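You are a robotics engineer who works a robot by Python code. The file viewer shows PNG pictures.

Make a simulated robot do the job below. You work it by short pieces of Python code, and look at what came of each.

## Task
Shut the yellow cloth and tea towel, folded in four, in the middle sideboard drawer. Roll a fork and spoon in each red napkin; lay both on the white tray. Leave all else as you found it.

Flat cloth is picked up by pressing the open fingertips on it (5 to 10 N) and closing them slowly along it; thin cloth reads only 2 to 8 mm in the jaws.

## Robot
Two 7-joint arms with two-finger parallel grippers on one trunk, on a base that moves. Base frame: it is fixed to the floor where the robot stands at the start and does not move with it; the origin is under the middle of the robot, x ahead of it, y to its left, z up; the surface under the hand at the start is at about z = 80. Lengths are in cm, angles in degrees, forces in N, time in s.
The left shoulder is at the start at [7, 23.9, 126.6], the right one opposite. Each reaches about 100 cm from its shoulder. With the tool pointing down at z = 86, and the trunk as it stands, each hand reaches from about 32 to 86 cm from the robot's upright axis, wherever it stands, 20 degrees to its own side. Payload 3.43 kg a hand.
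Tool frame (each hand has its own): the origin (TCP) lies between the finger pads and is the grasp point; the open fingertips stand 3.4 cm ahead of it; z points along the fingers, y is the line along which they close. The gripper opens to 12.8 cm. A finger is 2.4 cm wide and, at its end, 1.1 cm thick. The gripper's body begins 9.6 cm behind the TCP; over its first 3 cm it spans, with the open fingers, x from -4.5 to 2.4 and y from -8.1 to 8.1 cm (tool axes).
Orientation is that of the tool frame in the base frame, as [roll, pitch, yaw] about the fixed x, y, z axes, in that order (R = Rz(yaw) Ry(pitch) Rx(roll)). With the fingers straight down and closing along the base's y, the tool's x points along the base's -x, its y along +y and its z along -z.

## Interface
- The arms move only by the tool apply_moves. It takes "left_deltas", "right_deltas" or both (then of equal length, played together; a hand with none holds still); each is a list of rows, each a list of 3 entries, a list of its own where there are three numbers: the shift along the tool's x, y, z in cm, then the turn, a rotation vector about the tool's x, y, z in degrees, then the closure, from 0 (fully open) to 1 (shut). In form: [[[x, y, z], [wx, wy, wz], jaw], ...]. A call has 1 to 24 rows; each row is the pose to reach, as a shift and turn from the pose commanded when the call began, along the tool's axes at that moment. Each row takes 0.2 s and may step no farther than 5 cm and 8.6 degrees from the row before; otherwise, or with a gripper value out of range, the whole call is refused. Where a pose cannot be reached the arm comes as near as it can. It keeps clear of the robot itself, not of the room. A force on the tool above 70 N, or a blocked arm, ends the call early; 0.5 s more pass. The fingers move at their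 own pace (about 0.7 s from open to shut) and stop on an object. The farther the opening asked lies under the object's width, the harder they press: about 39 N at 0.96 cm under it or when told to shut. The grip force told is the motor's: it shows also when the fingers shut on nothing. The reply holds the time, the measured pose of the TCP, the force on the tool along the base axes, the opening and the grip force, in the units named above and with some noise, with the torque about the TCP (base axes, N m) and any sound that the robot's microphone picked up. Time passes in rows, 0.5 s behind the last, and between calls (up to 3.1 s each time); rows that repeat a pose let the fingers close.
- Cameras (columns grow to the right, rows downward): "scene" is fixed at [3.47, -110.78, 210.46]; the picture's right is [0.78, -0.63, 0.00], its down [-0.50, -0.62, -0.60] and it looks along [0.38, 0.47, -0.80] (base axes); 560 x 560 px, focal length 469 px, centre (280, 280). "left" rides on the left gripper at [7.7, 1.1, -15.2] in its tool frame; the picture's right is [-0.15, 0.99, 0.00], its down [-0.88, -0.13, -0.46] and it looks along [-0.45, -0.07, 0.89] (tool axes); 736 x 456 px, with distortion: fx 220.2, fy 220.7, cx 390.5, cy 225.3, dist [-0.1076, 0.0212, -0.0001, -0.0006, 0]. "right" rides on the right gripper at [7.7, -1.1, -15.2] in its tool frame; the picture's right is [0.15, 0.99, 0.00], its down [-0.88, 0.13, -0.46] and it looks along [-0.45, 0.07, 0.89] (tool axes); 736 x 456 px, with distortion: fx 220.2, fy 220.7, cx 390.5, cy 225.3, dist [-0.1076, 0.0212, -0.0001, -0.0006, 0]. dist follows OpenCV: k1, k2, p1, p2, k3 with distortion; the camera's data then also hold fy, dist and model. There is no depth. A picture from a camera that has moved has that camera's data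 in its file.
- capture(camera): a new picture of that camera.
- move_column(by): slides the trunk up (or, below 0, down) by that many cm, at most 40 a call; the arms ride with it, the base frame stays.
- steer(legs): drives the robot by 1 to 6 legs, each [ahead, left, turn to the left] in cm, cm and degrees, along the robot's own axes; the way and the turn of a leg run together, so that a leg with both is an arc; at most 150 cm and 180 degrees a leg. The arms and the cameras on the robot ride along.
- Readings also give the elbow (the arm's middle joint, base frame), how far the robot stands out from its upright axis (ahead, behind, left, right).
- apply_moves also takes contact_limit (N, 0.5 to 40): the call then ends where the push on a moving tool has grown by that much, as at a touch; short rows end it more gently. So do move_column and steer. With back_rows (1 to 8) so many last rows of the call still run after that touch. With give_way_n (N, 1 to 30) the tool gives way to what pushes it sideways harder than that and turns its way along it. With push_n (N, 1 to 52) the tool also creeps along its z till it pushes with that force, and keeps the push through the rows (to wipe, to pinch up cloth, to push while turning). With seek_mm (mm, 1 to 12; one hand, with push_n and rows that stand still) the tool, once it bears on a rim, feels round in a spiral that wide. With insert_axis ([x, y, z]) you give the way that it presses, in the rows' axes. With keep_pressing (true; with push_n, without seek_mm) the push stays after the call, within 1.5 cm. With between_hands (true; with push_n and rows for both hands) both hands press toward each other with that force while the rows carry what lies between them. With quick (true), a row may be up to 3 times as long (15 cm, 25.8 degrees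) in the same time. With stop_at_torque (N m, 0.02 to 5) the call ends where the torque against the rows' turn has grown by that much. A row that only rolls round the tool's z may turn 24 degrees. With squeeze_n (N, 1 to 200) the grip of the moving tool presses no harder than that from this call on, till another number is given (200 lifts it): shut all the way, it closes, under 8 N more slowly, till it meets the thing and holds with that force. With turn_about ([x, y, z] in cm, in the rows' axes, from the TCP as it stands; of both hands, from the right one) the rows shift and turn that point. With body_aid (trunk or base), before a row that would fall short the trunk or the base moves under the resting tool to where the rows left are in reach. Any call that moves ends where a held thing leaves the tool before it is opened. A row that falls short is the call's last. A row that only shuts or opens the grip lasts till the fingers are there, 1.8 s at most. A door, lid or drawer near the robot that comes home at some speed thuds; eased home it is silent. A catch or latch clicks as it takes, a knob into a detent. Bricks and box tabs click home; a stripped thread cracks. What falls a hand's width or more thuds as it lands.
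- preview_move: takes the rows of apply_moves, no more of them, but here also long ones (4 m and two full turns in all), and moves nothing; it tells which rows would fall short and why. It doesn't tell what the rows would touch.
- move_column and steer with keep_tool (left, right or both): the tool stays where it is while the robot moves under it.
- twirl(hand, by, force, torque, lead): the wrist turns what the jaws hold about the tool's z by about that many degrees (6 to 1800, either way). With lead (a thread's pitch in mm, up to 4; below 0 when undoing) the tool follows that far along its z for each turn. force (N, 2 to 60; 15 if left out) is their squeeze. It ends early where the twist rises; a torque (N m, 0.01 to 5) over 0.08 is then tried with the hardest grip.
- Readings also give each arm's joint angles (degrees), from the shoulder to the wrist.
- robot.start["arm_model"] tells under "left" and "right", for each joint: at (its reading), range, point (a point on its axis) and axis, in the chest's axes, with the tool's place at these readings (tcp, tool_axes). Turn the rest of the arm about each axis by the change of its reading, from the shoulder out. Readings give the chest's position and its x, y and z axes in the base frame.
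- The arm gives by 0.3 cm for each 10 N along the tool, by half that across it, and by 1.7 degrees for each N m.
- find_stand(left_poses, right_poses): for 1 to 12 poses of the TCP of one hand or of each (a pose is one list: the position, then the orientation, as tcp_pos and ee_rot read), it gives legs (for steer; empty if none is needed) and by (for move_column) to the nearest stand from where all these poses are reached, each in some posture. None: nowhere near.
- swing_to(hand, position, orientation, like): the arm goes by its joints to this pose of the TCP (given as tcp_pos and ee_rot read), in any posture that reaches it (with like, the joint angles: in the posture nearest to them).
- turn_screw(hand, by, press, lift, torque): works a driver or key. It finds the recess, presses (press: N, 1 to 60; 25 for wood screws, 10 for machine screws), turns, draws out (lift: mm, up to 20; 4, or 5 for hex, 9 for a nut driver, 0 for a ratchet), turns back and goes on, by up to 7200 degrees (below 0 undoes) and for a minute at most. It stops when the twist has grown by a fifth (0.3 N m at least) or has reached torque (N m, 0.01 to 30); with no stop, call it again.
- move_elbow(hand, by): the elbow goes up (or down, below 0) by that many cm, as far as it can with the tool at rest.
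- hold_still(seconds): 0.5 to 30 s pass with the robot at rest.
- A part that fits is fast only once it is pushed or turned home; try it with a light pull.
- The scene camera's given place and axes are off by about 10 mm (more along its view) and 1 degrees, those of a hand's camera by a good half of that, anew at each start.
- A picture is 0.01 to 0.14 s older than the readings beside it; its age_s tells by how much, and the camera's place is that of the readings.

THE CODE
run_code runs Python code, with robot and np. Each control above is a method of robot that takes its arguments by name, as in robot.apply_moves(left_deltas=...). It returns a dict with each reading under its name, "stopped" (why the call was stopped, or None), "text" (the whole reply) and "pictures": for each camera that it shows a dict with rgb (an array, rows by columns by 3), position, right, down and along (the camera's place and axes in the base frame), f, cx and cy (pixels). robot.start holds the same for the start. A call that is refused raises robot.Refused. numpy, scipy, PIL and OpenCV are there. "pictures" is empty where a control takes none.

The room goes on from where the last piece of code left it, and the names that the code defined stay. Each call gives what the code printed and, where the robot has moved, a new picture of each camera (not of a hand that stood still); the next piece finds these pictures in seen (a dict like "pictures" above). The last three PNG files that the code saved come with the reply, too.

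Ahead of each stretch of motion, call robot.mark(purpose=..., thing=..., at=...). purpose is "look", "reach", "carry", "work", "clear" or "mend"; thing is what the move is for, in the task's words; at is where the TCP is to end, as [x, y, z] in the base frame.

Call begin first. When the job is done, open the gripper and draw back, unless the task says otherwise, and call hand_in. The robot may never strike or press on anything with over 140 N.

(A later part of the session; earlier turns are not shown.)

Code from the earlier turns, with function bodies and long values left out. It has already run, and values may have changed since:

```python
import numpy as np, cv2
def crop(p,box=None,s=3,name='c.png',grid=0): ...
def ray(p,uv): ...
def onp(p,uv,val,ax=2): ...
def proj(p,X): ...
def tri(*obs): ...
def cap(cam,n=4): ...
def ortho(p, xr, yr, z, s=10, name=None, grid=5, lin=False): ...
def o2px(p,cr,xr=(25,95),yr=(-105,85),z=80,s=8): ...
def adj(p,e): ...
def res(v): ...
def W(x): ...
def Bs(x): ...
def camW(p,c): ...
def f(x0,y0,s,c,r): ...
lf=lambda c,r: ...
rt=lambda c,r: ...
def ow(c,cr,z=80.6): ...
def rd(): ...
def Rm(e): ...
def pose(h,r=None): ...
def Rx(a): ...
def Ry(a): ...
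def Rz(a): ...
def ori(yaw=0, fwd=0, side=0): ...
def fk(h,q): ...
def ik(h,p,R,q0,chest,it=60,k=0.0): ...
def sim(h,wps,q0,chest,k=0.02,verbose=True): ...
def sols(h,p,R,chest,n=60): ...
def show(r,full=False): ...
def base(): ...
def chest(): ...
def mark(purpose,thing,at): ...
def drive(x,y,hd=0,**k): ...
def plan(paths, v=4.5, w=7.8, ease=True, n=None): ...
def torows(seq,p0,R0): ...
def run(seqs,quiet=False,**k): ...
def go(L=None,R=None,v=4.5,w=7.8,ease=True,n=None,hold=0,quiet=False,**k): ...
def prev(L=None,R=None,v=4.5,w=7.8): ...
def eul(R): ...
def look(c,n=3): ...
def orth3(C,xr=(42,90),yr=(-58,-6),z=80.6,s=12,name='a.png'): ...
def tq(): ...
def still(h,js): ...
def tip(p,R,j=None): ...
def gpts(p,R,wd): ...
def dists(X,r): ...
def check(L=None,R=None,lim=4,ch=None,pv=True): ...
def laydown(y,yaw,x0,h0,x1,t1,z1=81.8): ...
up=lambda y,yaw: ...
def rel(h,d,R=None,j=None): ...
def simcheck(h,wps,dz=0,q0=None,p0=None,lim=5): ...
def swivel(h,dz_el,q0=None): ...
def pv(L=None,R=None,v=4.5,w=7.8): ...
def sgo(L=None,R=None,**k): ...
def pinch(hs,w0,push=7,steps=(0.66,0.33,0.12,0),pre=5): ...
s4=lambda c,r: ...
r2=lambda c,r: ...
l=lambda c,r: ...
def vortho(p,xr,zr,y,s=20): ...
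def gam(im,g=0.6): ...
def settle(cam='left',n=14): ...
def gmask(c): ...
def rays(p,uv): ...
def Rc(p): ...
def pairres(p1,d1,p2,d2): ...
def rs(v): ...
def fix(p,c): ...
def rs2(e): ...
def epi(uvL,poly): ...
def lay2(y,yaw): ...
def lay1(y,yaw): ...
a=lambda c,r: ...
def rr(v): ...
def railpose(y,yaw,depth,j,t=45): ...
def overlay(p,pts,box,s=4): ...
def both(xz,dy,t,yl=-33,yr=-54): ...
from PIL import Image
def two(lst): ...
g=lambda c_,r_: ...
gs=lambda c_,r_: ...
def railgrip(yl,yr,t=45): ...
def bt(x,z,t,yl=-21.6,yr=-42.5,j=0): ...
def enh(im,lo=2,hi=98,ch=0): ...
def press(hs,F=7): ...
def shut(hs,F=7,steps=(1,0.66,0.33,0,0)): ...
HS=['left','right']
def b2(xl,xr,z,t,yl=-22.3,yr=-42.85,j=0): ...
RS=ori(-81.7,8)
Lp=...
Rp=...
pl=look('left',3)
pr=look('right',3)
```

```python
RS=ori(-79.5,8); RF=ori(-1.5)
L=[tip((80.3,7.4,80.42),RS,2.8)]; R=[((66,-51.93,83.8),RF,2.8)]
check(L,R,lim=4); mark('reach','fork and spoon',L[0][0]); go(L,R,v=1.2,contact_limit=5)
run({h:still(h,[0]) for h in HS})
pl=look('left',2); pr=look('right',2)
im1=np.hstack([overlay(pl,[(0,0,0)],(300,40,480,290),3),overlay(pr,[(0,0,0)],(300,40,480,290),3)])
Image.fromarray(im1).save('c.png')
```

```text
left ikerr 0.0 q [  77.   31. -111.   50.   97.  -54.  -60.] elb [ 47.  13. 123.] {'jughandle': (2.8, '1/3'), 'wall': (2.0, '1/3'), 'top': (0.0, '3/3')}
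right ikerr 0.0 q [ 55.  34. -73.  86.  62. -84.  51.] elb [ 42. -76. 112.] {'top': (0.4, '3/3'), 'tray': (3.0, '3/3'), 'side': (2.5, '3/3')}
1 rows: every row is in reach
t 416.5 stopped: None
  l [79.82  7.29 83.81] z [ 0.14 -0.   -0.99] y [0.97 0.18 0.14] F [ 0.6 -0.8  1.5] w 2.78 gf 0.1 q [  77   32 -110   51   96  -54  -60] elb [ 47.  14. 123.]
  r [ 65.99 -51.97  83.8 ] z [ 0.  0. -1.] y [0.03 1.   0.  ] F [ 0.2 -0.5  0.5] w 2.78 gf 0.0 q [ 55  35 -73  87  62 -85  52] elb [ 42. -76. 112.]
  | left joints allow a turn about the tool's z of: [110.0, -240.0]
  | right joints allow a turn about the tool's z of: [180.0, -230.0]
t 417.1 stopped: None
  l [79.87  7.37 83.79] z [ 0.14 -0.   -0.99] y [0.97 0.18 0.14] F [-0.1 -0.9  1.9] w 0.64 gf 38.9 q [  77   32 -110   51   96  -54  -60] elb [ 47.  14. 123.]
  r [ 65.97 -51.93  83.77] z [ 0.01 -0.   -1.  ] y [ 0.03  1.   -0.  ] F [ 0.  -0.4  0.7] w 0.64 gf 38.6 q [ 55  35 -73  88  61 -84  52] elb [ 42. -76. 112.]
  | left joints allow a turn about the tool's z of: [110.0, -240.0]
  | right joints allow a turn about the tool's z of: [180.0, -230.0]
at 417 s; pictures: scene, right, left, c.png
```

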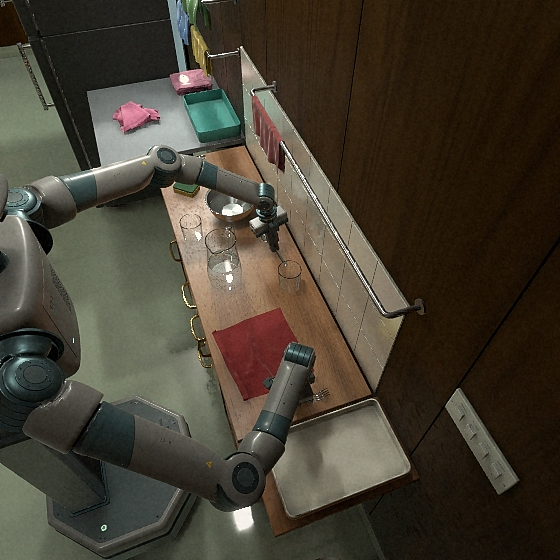

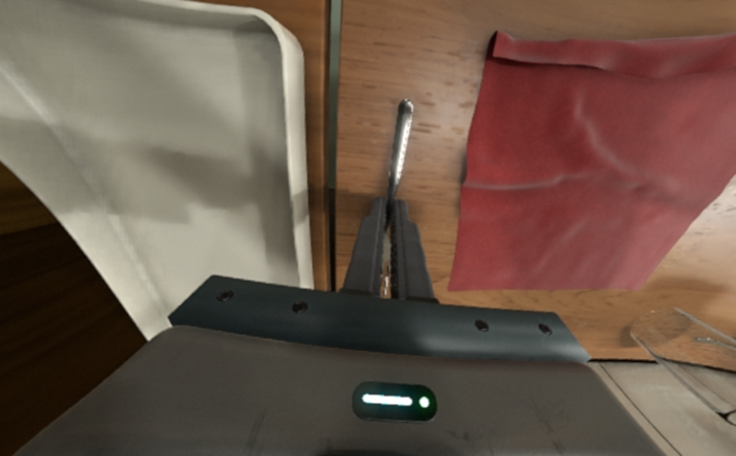

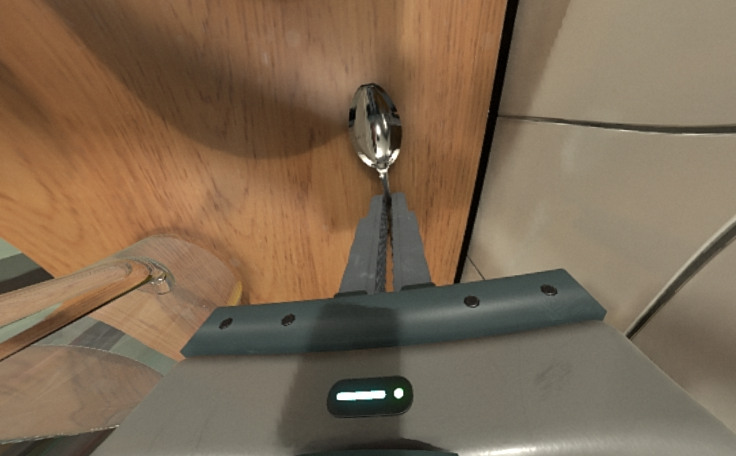

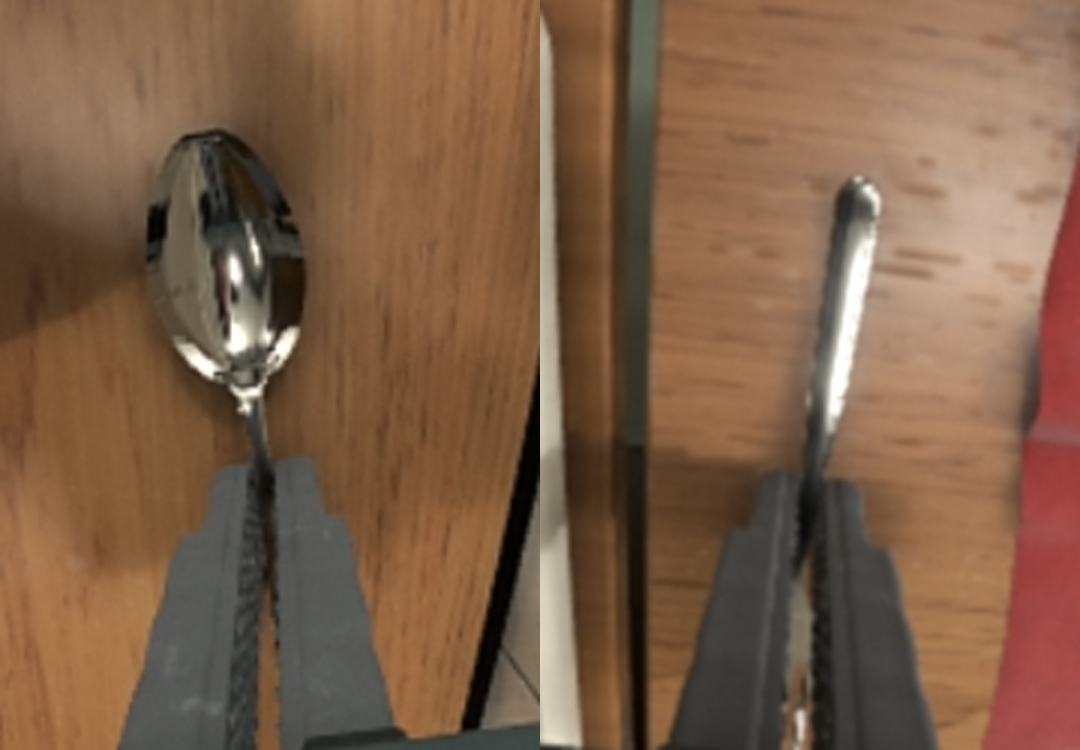

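```python
RS2=ori(-86,4)
Lp=[((79.6,7,88),RS,0),((78.4,5,92),ori(-81,8),0),((77.2,2.5,96),ori(-83,8),0),((74,-9,97.5),ori(-86,7),0),((68,-25,94),RS2,0),((65.8,-32.4,87),RS2,0)]
Rp=[((66,-52,88),RF,0),((66,-52.3,91),ori(5),0),((66,-52.6,93),ori(15),0),((66,-53.5,94),ori(40),0),((66,-54.5,94),ori(72),0),((66,-55,94),ori(94),0)]
check(Lp,Rp,lim=6); mark('carry','spoon',(65.8,-32.4,84)); sgo(Lp,Rp,v=4)
pl=look('left',3); pr=look('right',3); sc=look('scene',3)
orth3({'l':pl,'s':sc},xr=(46,80),yr=(-50,-14),z=80.2,s=18)
```

```text
left ikerr 0.0 q [  83.    6. -115.   78.   83.  -63.  -10.] elb [ 53.  -4. 126.] {'jug': (3.9, '6/29'), 'jughandle': (1.4, '5/29'), 'wall': (2.0, '1/29'), 'top': (1.1, '1/29'), 'nap1': (0.2, '6/29'), 'glassB': (4.6, '16/29')}
right ikerr 0.0 q [ 68.  41. -79.  95.  73. -87. -41.] elb [ 43. -80. 120.] {'top': (1.4, '1/29'), 'tray': (4.5, '1/29'), 'side': (4.1, '1/29')}
15 rows: every row is in reach
t 421.7 stopped: None
  l [ 65.7  -32.41  86.96] z [ 0.07 -0.   -1.  ] y [0.99 0.07 0.07] F [0.  0.  0.2] w 0.64 gf 38.9 q [  84    6 -116   80   83  -61   -9] elb [ 53.  -4. 126.]
  r [ 66.11 -55.15  93.99] z [-0.01  0.   -1.  ] y [-1.   -0.07  0.01] F [ 0.   0.  -0.3] w 0.64 gf 39.4 q [ 68  42 -79  95  74 -87 -41] elb [ 43. -80. 120.]
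  | left joints allow a turn about the tool's z of: [160.0, -180.0]
  | right joints allow a turn about the tool's z of: [230.0, -130.0]
at 422 s; pictures: scene, right, left, a.png
```

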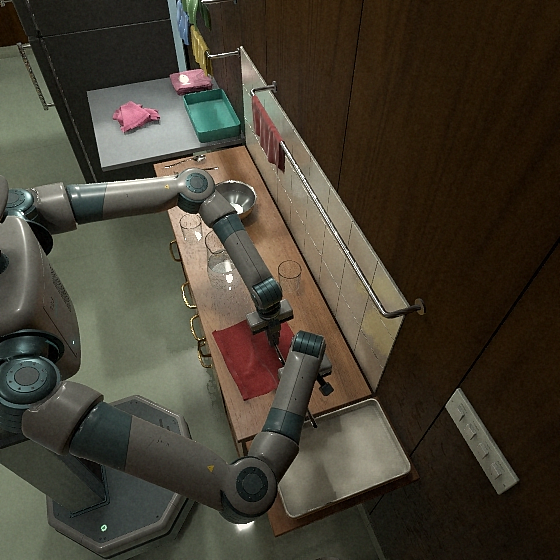

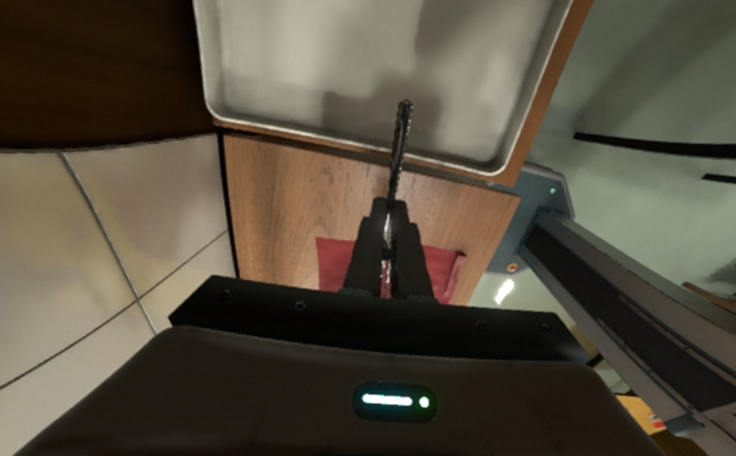

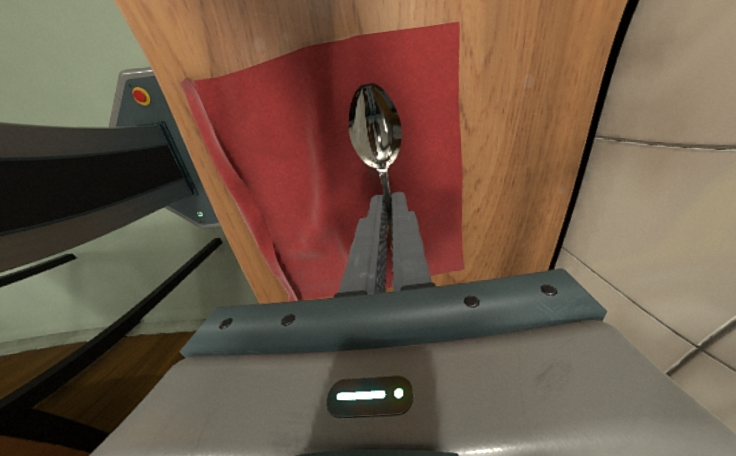

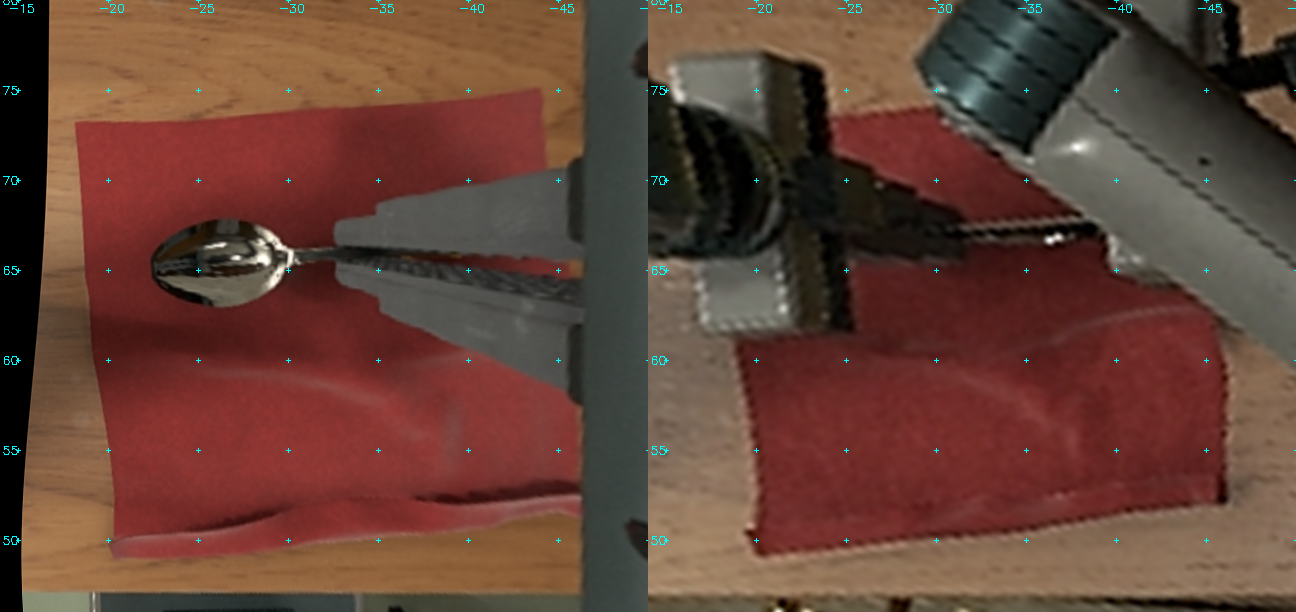

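```python
go([((65.6,-32.4,83.95),RS2,0)],v=1.2,contact_limit=4)
run({'left':still('left',[2.2])},quiet=True)
Lp=[((65.6,-32.2,88),RS2,2.2),((68.5,-22,91),ori(-86,2),2.6),((71,-14.5,97),ori(-86,0),2.6)]
Rp=[((66,-54,94),ori(94),0),((66,-42,92),ori(94),0),((65.85,-32.4,87.5),ori(94),0)]
check(Lp,Rp,lim=6)
```

```text
t 423.4 stopped: None
  l [ 65.61 -32.46  84.  ] z [ 0.07  0.   -1.  ] y [0.99 0.07 0.07] F [-0.5 -1.3  1.7] w 0.64 gf 39.4 q [  81    5 -117   77   82  -60   -9] elb [ 52.  -5. 124.]
  r [ 66.11 -55.15  93.99] z [-0.01  0.   -1.  ] y [-1.   -0.07  0.01] F [-0.  -0.2 -0.4] w 0.64 gf 39.3 q [ 68  42 -79  95  74 -87 -41] elb [ 43. -80. 120.]
  | left joints allow a turn about the tool's z of: [160.0, -230.0]
left ikerr 0.0 q [  92.   25. -113.   82.   95.  -68.  -31.] elb [ 50.   9. 133.] {'top': (1.4, '1/15'), 'glassB': (4.2, '13/15')}
right ikerr 0.0 q [ 65.  15. -84.  80.  66. -86. -28.] elb [ 50. -62. 115.] {'top': (4.1, '15/15')}
7 rows: every row is in reach
at 424 s; pictures: scene, left
```

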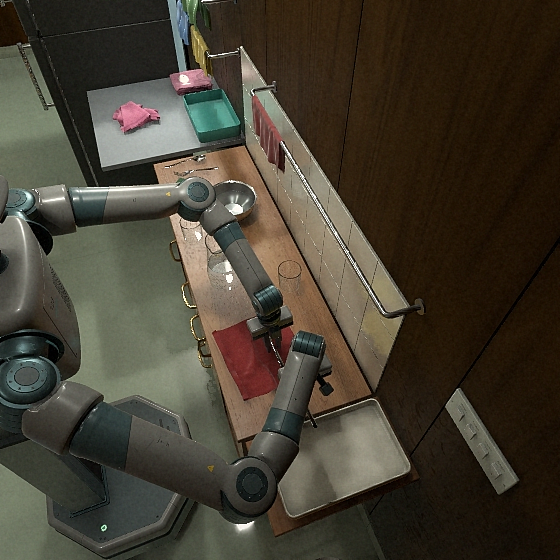

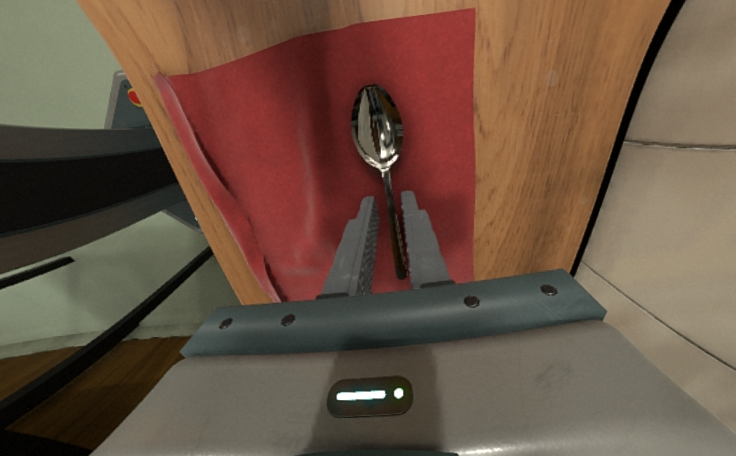

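```python
pl=look('left',3)
for uv,z in [((372,85),81.2),((386,172),81.1),((402,277),80.5)]: print(onp(pl,uv,z))
Lp=[((65.6,-32.2,88),RS2,2.2),((68.5,-22,91),ori(-86,2),2.6),((71,-17,92),ori(-86,0),2.6)]
Rp=[((66,-54.5,94),ori(94),0),((66,-43,92),ori(94),0),((65.85,-32.6,87.5),ori(94),0)]
check(Lp,Rp,lim=5); mark('carry','fork',(65.85,-32.5,84.6)); sgo(Lp,Rp,v=3.5)
pl=look('left',3); pr=look('right',3)
crop(pr,(300,70,490,300),5,'c.png'); crop(pl,(250,130,500,300),4,'c0.png')
```

```text
[ 65.41 -22.93  81.2 ]
[ 65.83 -29.36  81.1 ]
[ 66.55 -41.09  80.5 ]
left ikerr 0.0 q [  88.   21. -114.   78.   93.  -65.  -30.] elb [ 51.   7. 129.] {'top': (1.4, '1/15'), 'glassB': (3.5, '15/15')}
right ikerr 0.0 q [ 65.  15. -84.  80.  66. -86. -28.] elb [ 49. -62. 115.] {'top': (4.1, '15/15')}
8 rows: every row is in reach
t 427.0 stopped: None
  l [ 70.97 -16.98  91.96] z [ 0.01 -0.01 -1.  ] y [1.   0.07 0.01] F [-0.  -0.5  0.7] w 2.56 gf 0.1 q [  88   22 -114   79   92  -65  -29] elb [ 51.   7. 130.]
  r [ 65.7  -32.46  87.58] z [ 0. -0. -1.] y [-1.   -0.08 -0.  ] F [ 0.1 -1.  -0.3] w 0.64 gf 39.0 q [ 65  15 -83  82  66 -86 -28] elb [ 49. -62. 115.]
  | left joints allow a turn about the tool's z of: [140.0, -200.0]
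  | right joints allow a turn about the tool's z of: [240.0, -150.0]
at 427 s; pictures: scene, right, left, c.png, c0.png
```

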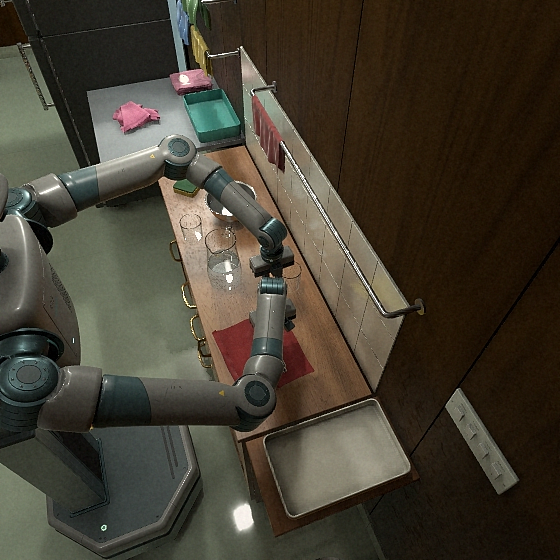

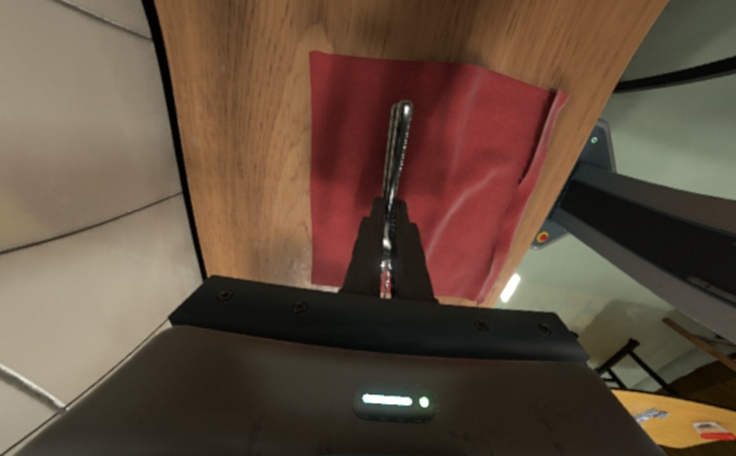

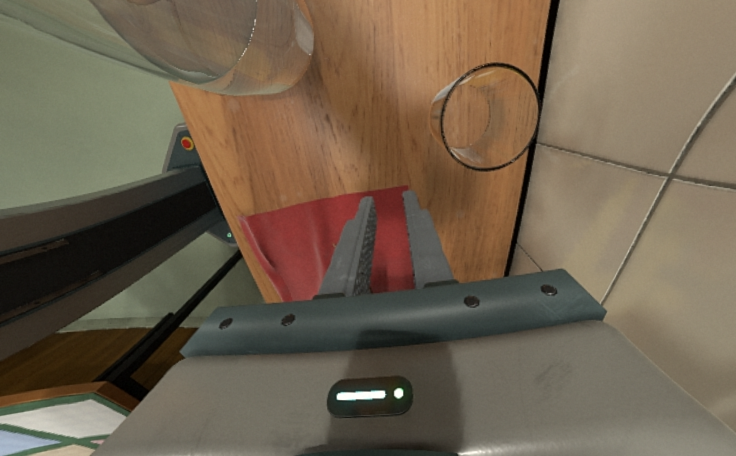

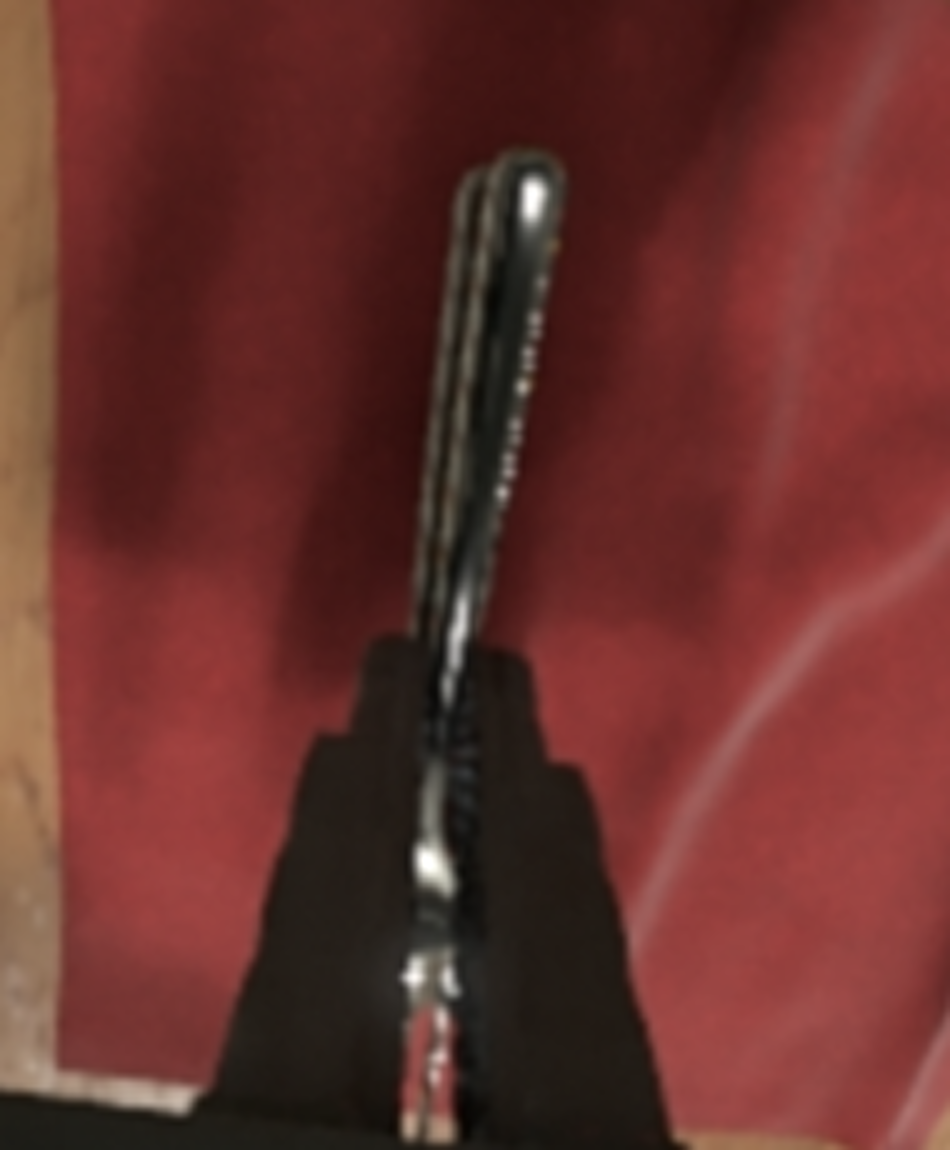

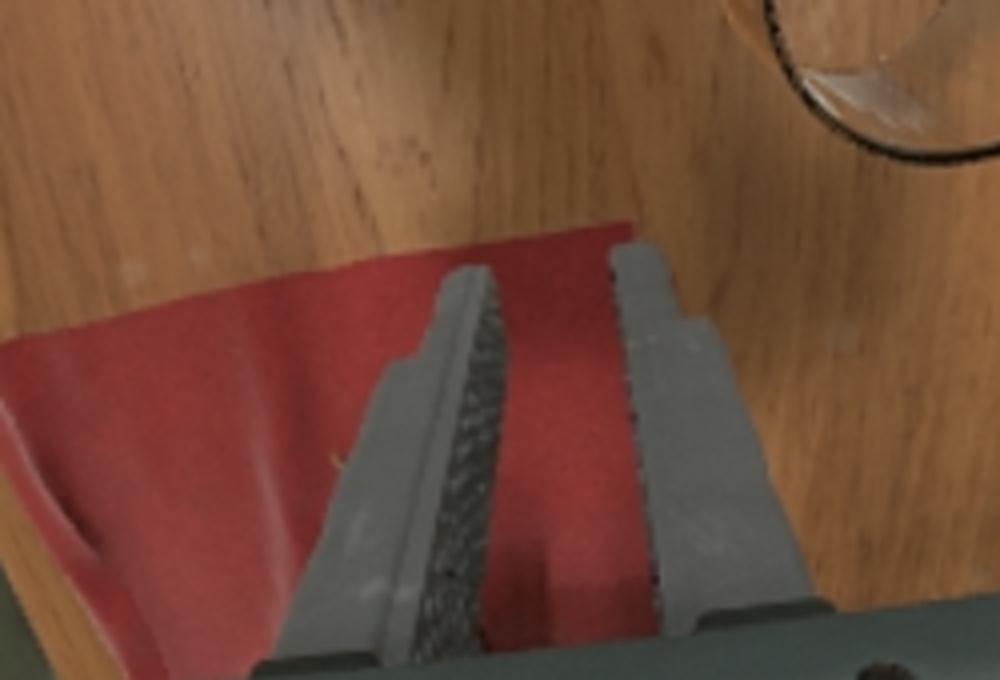

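```python
for uv in [(452,215),(418,590)]: print('spoon edge',onp(pr,f(300,70,5,*uv),80.7))
for uv in [(492,215),(562,215)]: print('fork edges',onp(pr,f(300,70,5,*uv),84.3))
go(None,[((66.0,-32.6,84.55),ori(93.8),0)],v=1.0,contact_limit=3)
pr0=look('right',2)
run({'right':still('right',[2.2])},quiet=False)
pr=look('right',3)
Image.fromarray(np.hstack([overlay(pr0,[(0,0,0)],(310,70,470,300),4),overlay(pr,[(0,0,0)],(310,70,470,300),4)])).save('c.png')
```

```text
spoon edge [ 67.25 -40.64  80.7 ]
spoon edge [ 66.4  -33.58  80.7 ]
fork edges [ 66.62 -40.74  84.3 ]
fork edges [ 65.58 -40.97  84.3 ]
t 429.0 stopped: stopped in row 5 (right hand): the force on the tool changed by as much as was asked; the commanded pose now lies on the row's line, as far along as the tool got
  l [ 70.97 -17.01  91.92] z [ 0.   -0.01 -1.  ] y [1.   0.07 0.  ] F [-0.5  0.   0.5] w 2.56 gf 0.0 q [  88   22 -114   79   92  -65  -29] elb [ 51.   7. 130.]
  r [ 65.99 -32.68  85.1 ] z [ 0.    0.01 -1.  ] y [-1.   -0.07 -0.  ] F [ 0.3 -0.5  1.4] w 0.64 gf 39.0 q [ 63  15 -84  79  64 -84 -29] elb [ 49. -62. 114.]
  | right joints allow a turn about the tool's z of: [240.0, -140.0]
  | stopped in row 5 (right hand): the force on the tool changed by as much as was asked; the commanded pose now lies on the row's line, as far along as the tool got
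t 429.5 stopped: None
  l [ 70.96 -17.    91.94] z [ 0.01 -0.01 -1.  ] y [1.   0.07 0.01] F [-0.5  0.   0.5] w 2.56 gf 0.1 q [  88   22 -114   79   92  -65  -29] elb [ 51.   7. 130.]
  r [ 65.97 -32.7   85.08] z [ 0.    0.01 -1.  ] y [-1.   -0.07 -0.  ] F [-0.1 -0.4  0.6] w 2.24 gf 0.0 q [ 63  15 -84  79  64 -84 -29] elb [ 49. -62. 114.]
  | right joints allow a turn about the tool's z of: [240.0, -140.0]
at 430 s; pictures: scene, right, c.png
```

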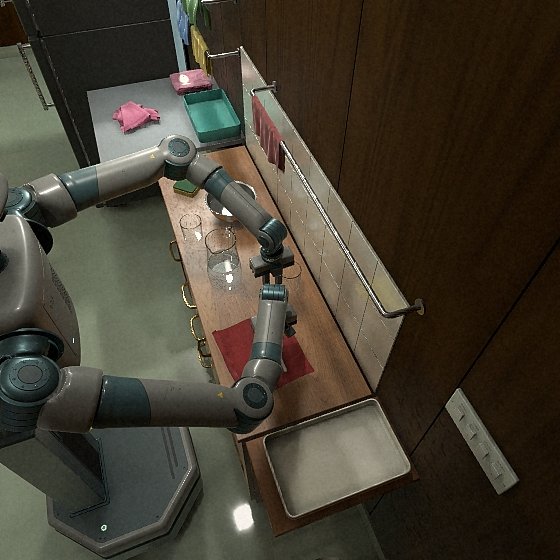

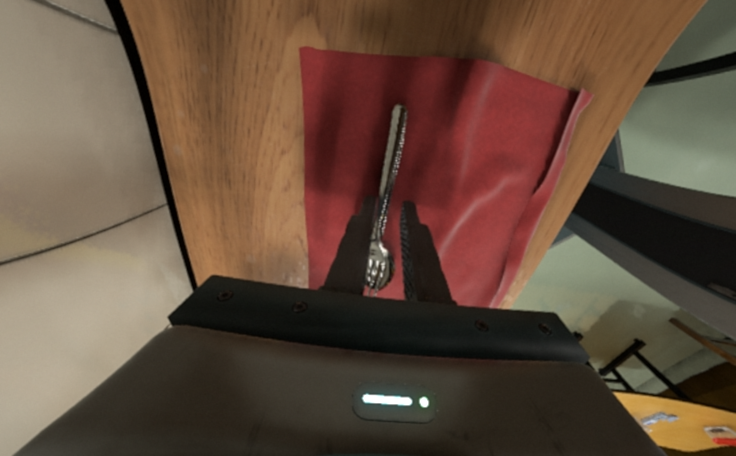

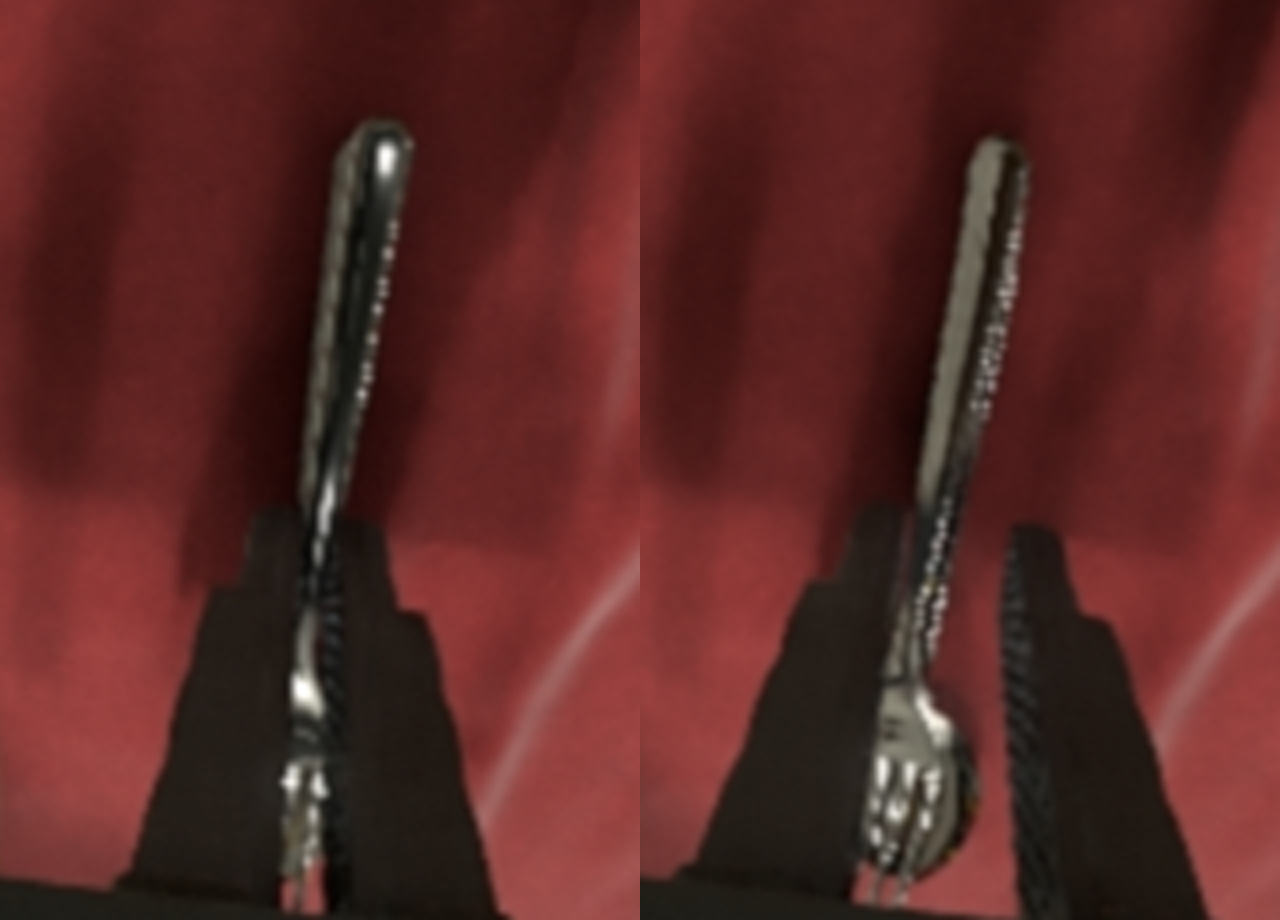

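```python
RL,RR=ori(-88),ori(95)
Lp=[((71.2,-18,91),RL,2.8),((71.4,-20.5,88),RL,2.8),((71.5,-21,85),RL,2.8)]
Rp=[((66,-33,88.5),ori(94),2.4),((71,-40,88.5),RR,2.8),((72.9,-41.3,85),RR,2.8)]
check(Lp,Rp,lim=5); mark('reach','red napkin',(71.5,-21,83.5)); sgo(Lp,Rp,v=3)
pl=look('left',3); pr=look('right',3)
orth3({'l':pl,'r':pr},xr=(56,80),yr=(-48,-14),z=80.2,s=21)
```

```text
left ikerr 0.0 q [  81.   14. -114.   68.   91.  -62.  -33.] elb [ 52.   1. 124.] {'glassB': (3.6, '1/10'), 'top': (1.6, '10/10')}
right ikerr 0.0 q [ 65.  18. -82.  67.  68. -81. -46.] elb [ 49. -64. 115.] {'top': (1.6, '10/10')}
5 rows: every row is in reach
t 432.3 stopped: None
  l [ 71.47 -20.93  85.  ] z [-0.    0.01 -1.  ] y [ 1.    0.03 -0.  ] F [-0.1  0.5  1. ] w 2.85 gf 0.1 q [  81   14 -115   69   91  -62  -32] elb [ 51.   2. 125.]
  r [ 72.93 -41.2   85.01] z [-0. -0. -1.] y [-1.   -0.08  0.  ] F [-0.3 -0.4  0.6] w 2.85 gf 0.1 q [ 64  18 -81  68  67 -82 -45] elb [ 49. -65. 115.]
  | left joints allow a turn about the tool's z of: [130.0, -200.0]
  | right joints allow a turn about the tool's z of: [260.0, -130.0]
at 432 s; pictures: scene, right, left, a.png
```

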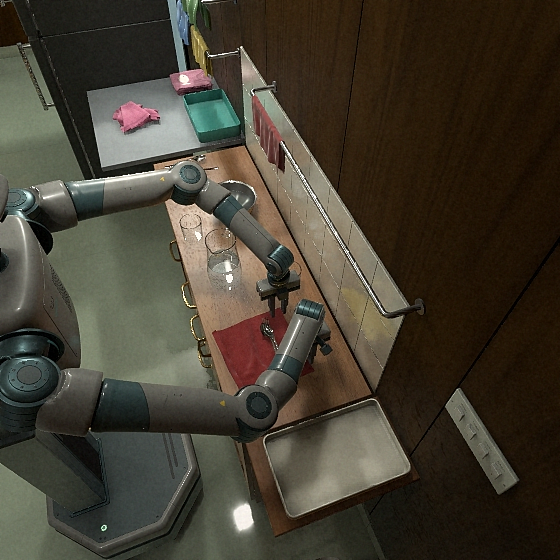

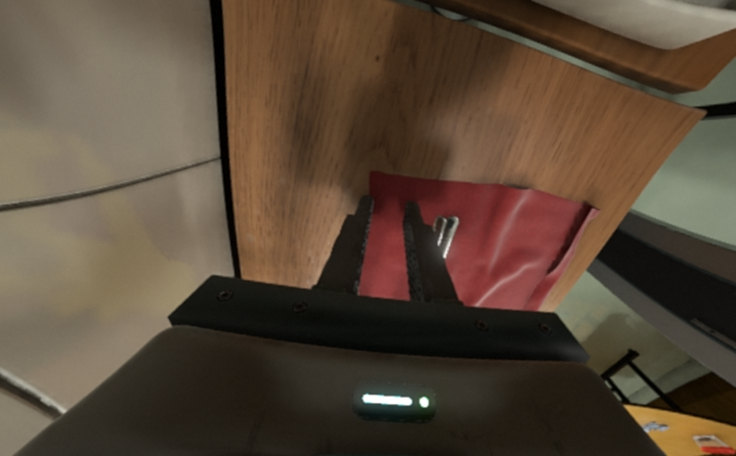

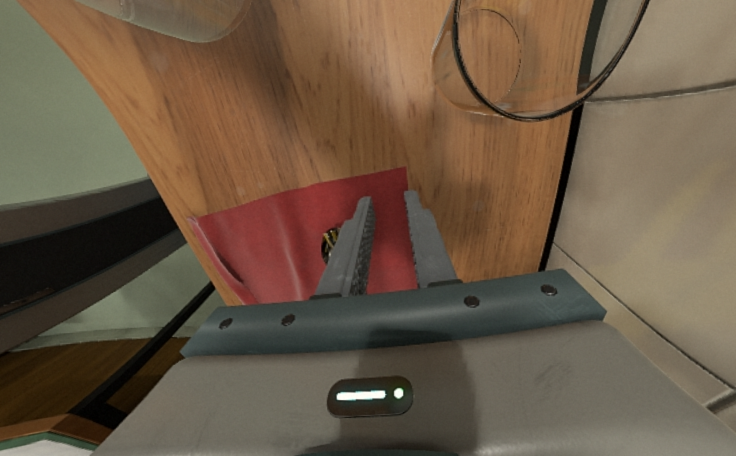

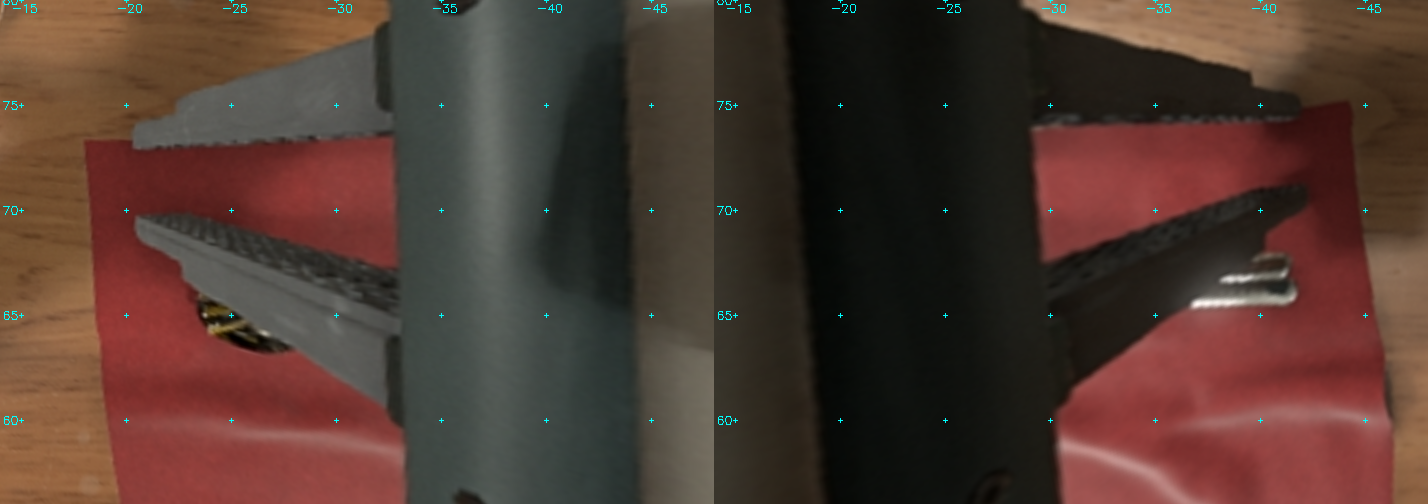

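```python
go([((71.45,-21,83.75),RL,2.8)],[((72.9,-41.3,83.9),RR,2.8)],n=2,quiet=True)
mark('work','red napkin',(71.5,-21,83.5)); press(HS); shut(HS)
pl=look('left',2); pr=look('right',2)
im1=np.hstack([gam(overlay(pl,[(0,0,0)],(290,110,470,290),4),0.7),gam(overlay(pr,[(0,0,0)],(310,110,490,290),4),0.7)])
Image.fromarray(im1).save('c.png')
```

```text
press [np.float64(83.46), np.float64(83.73)] [8.  8.5]
t 441.1 stopped: None
  l [ 71.41 -21.05  83.47] z [ 0.   -0.01 -1.  ] y [1.   0.04 0.  ] F [-1.4  0.8  7.5] w 0.19 gf 12.7 q [  79   14 -114   67   90  -61  -33] elb [ 51.   1. 123.]
  r [ 72.92 -41.3   83.73] z [ 0.  0. -1.] y [-1.   -0.09 -0.  ] F [ 1.  -0.9  6.3] w 0.54 gf 29.9 q [ 64  18 -81  66  66 -80 -47] elb [ 49. -64. 114.]
  | left joints allow a turn about the tool's z of: [130.0, -200.0]
  | right joints allow a turn about the tool's z of: [260.0, -120.0]
at 441 s; pictures: scene, right, left, c.png
```

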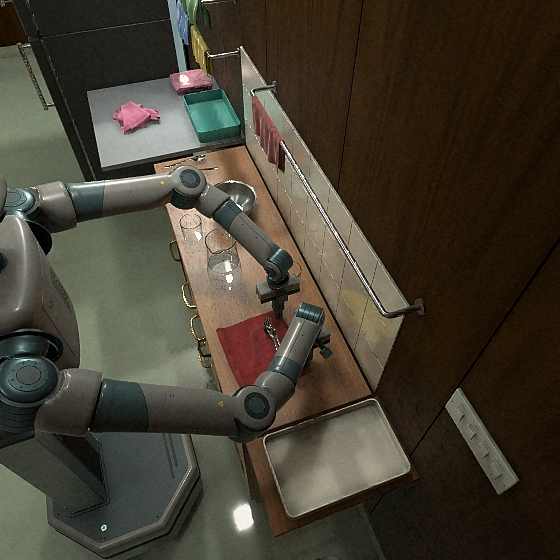

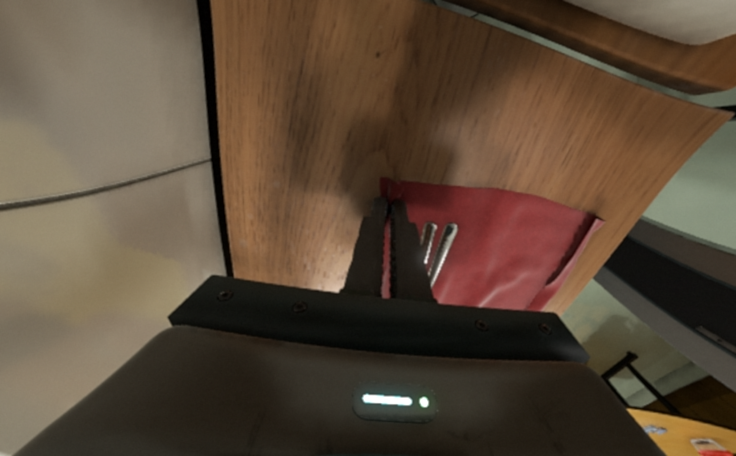

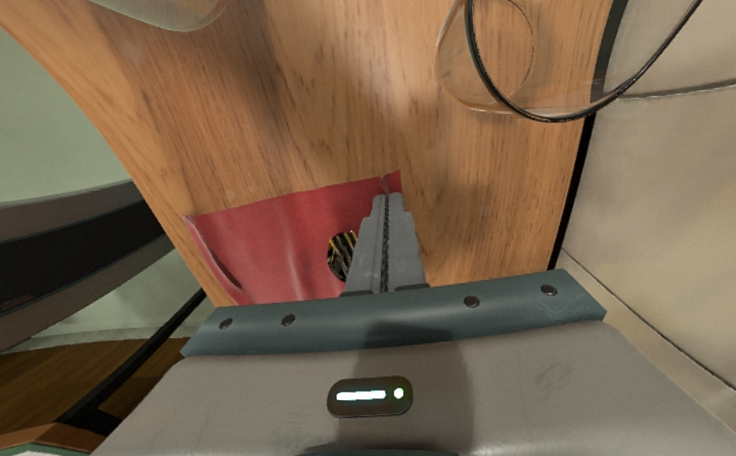

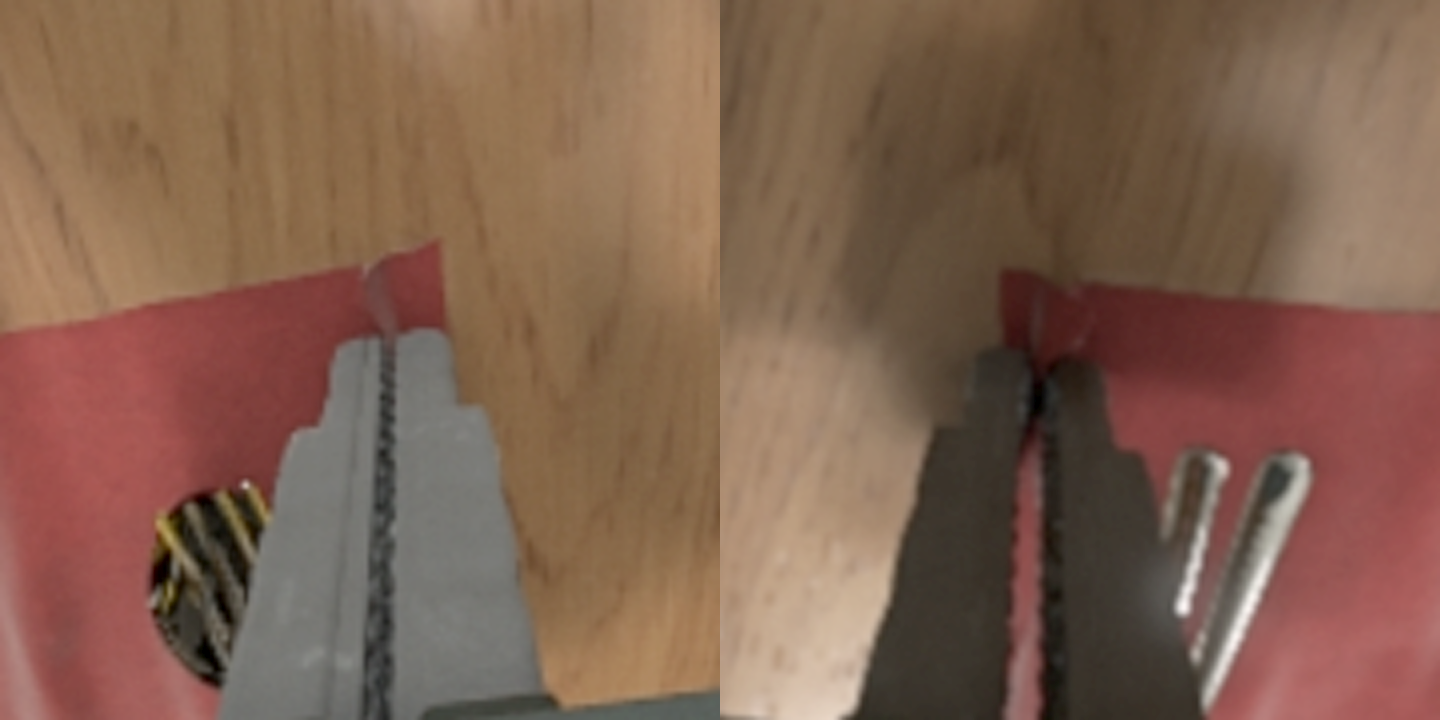

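```python
def b3(xl,xr,zl,zr,t,yl=-21.0,yr=-41.3,j=0,al=-87,ar=94): return tip((xl,yl,zl),ori(al,t),j),tip((xr,yr,zr),ori(ar,t),j)
orth3({'l':pl,'r':pr},xr=(56,80),yr=(-48,-14),z=80.6,s=21,name='a0.png')
L,R=two([b3(71.3,72.7,81.5,81.6,3),b3(70,71.3,83.7,83.5,14)]); sgo(L,R,v=1.2,w=4)
pl=look('left',2); pr=look('right',2)
im1=np.hstack([gam(overlay(pl,[(0,0,0)],(290,110,470,290),4),0.7),gam(overlay(pr,[(0,0,0)],(310,110,490,290),4),0.7)])
Image.fromarray(im1).save('c.png')
```

```text
t 442.7 stopped: None
  l [ 69.17 -20.98  86.72] z [ 0.24  0.01 -0.97] y [0.97 0.05 0.24] F [ 0.6 -0.5 -0.2] w 0.19 gf 12.3 q [  85   19 -120   89   69  -56   -6] elb [ 51.   5. 128.]
  r [ 70.42 -41.24  86.5 ] z [ 0.24 -0.   -0.97] y [-0.97 -0.07 -0.24] F [ 0.2 -0.8  0.2] w 0.54 gf 30.0 q [ 62  26 -82  88  52 -78 -29] elb [ 47. -70. 114.]
  | left joints allow a turn about the tool's z of: [170.0, -250.0]
  | right joints allow a turn about the tool's z of: [260.0, -160.0]
at 443 s; pictures: scene, right, left, a0.png, c.png
```

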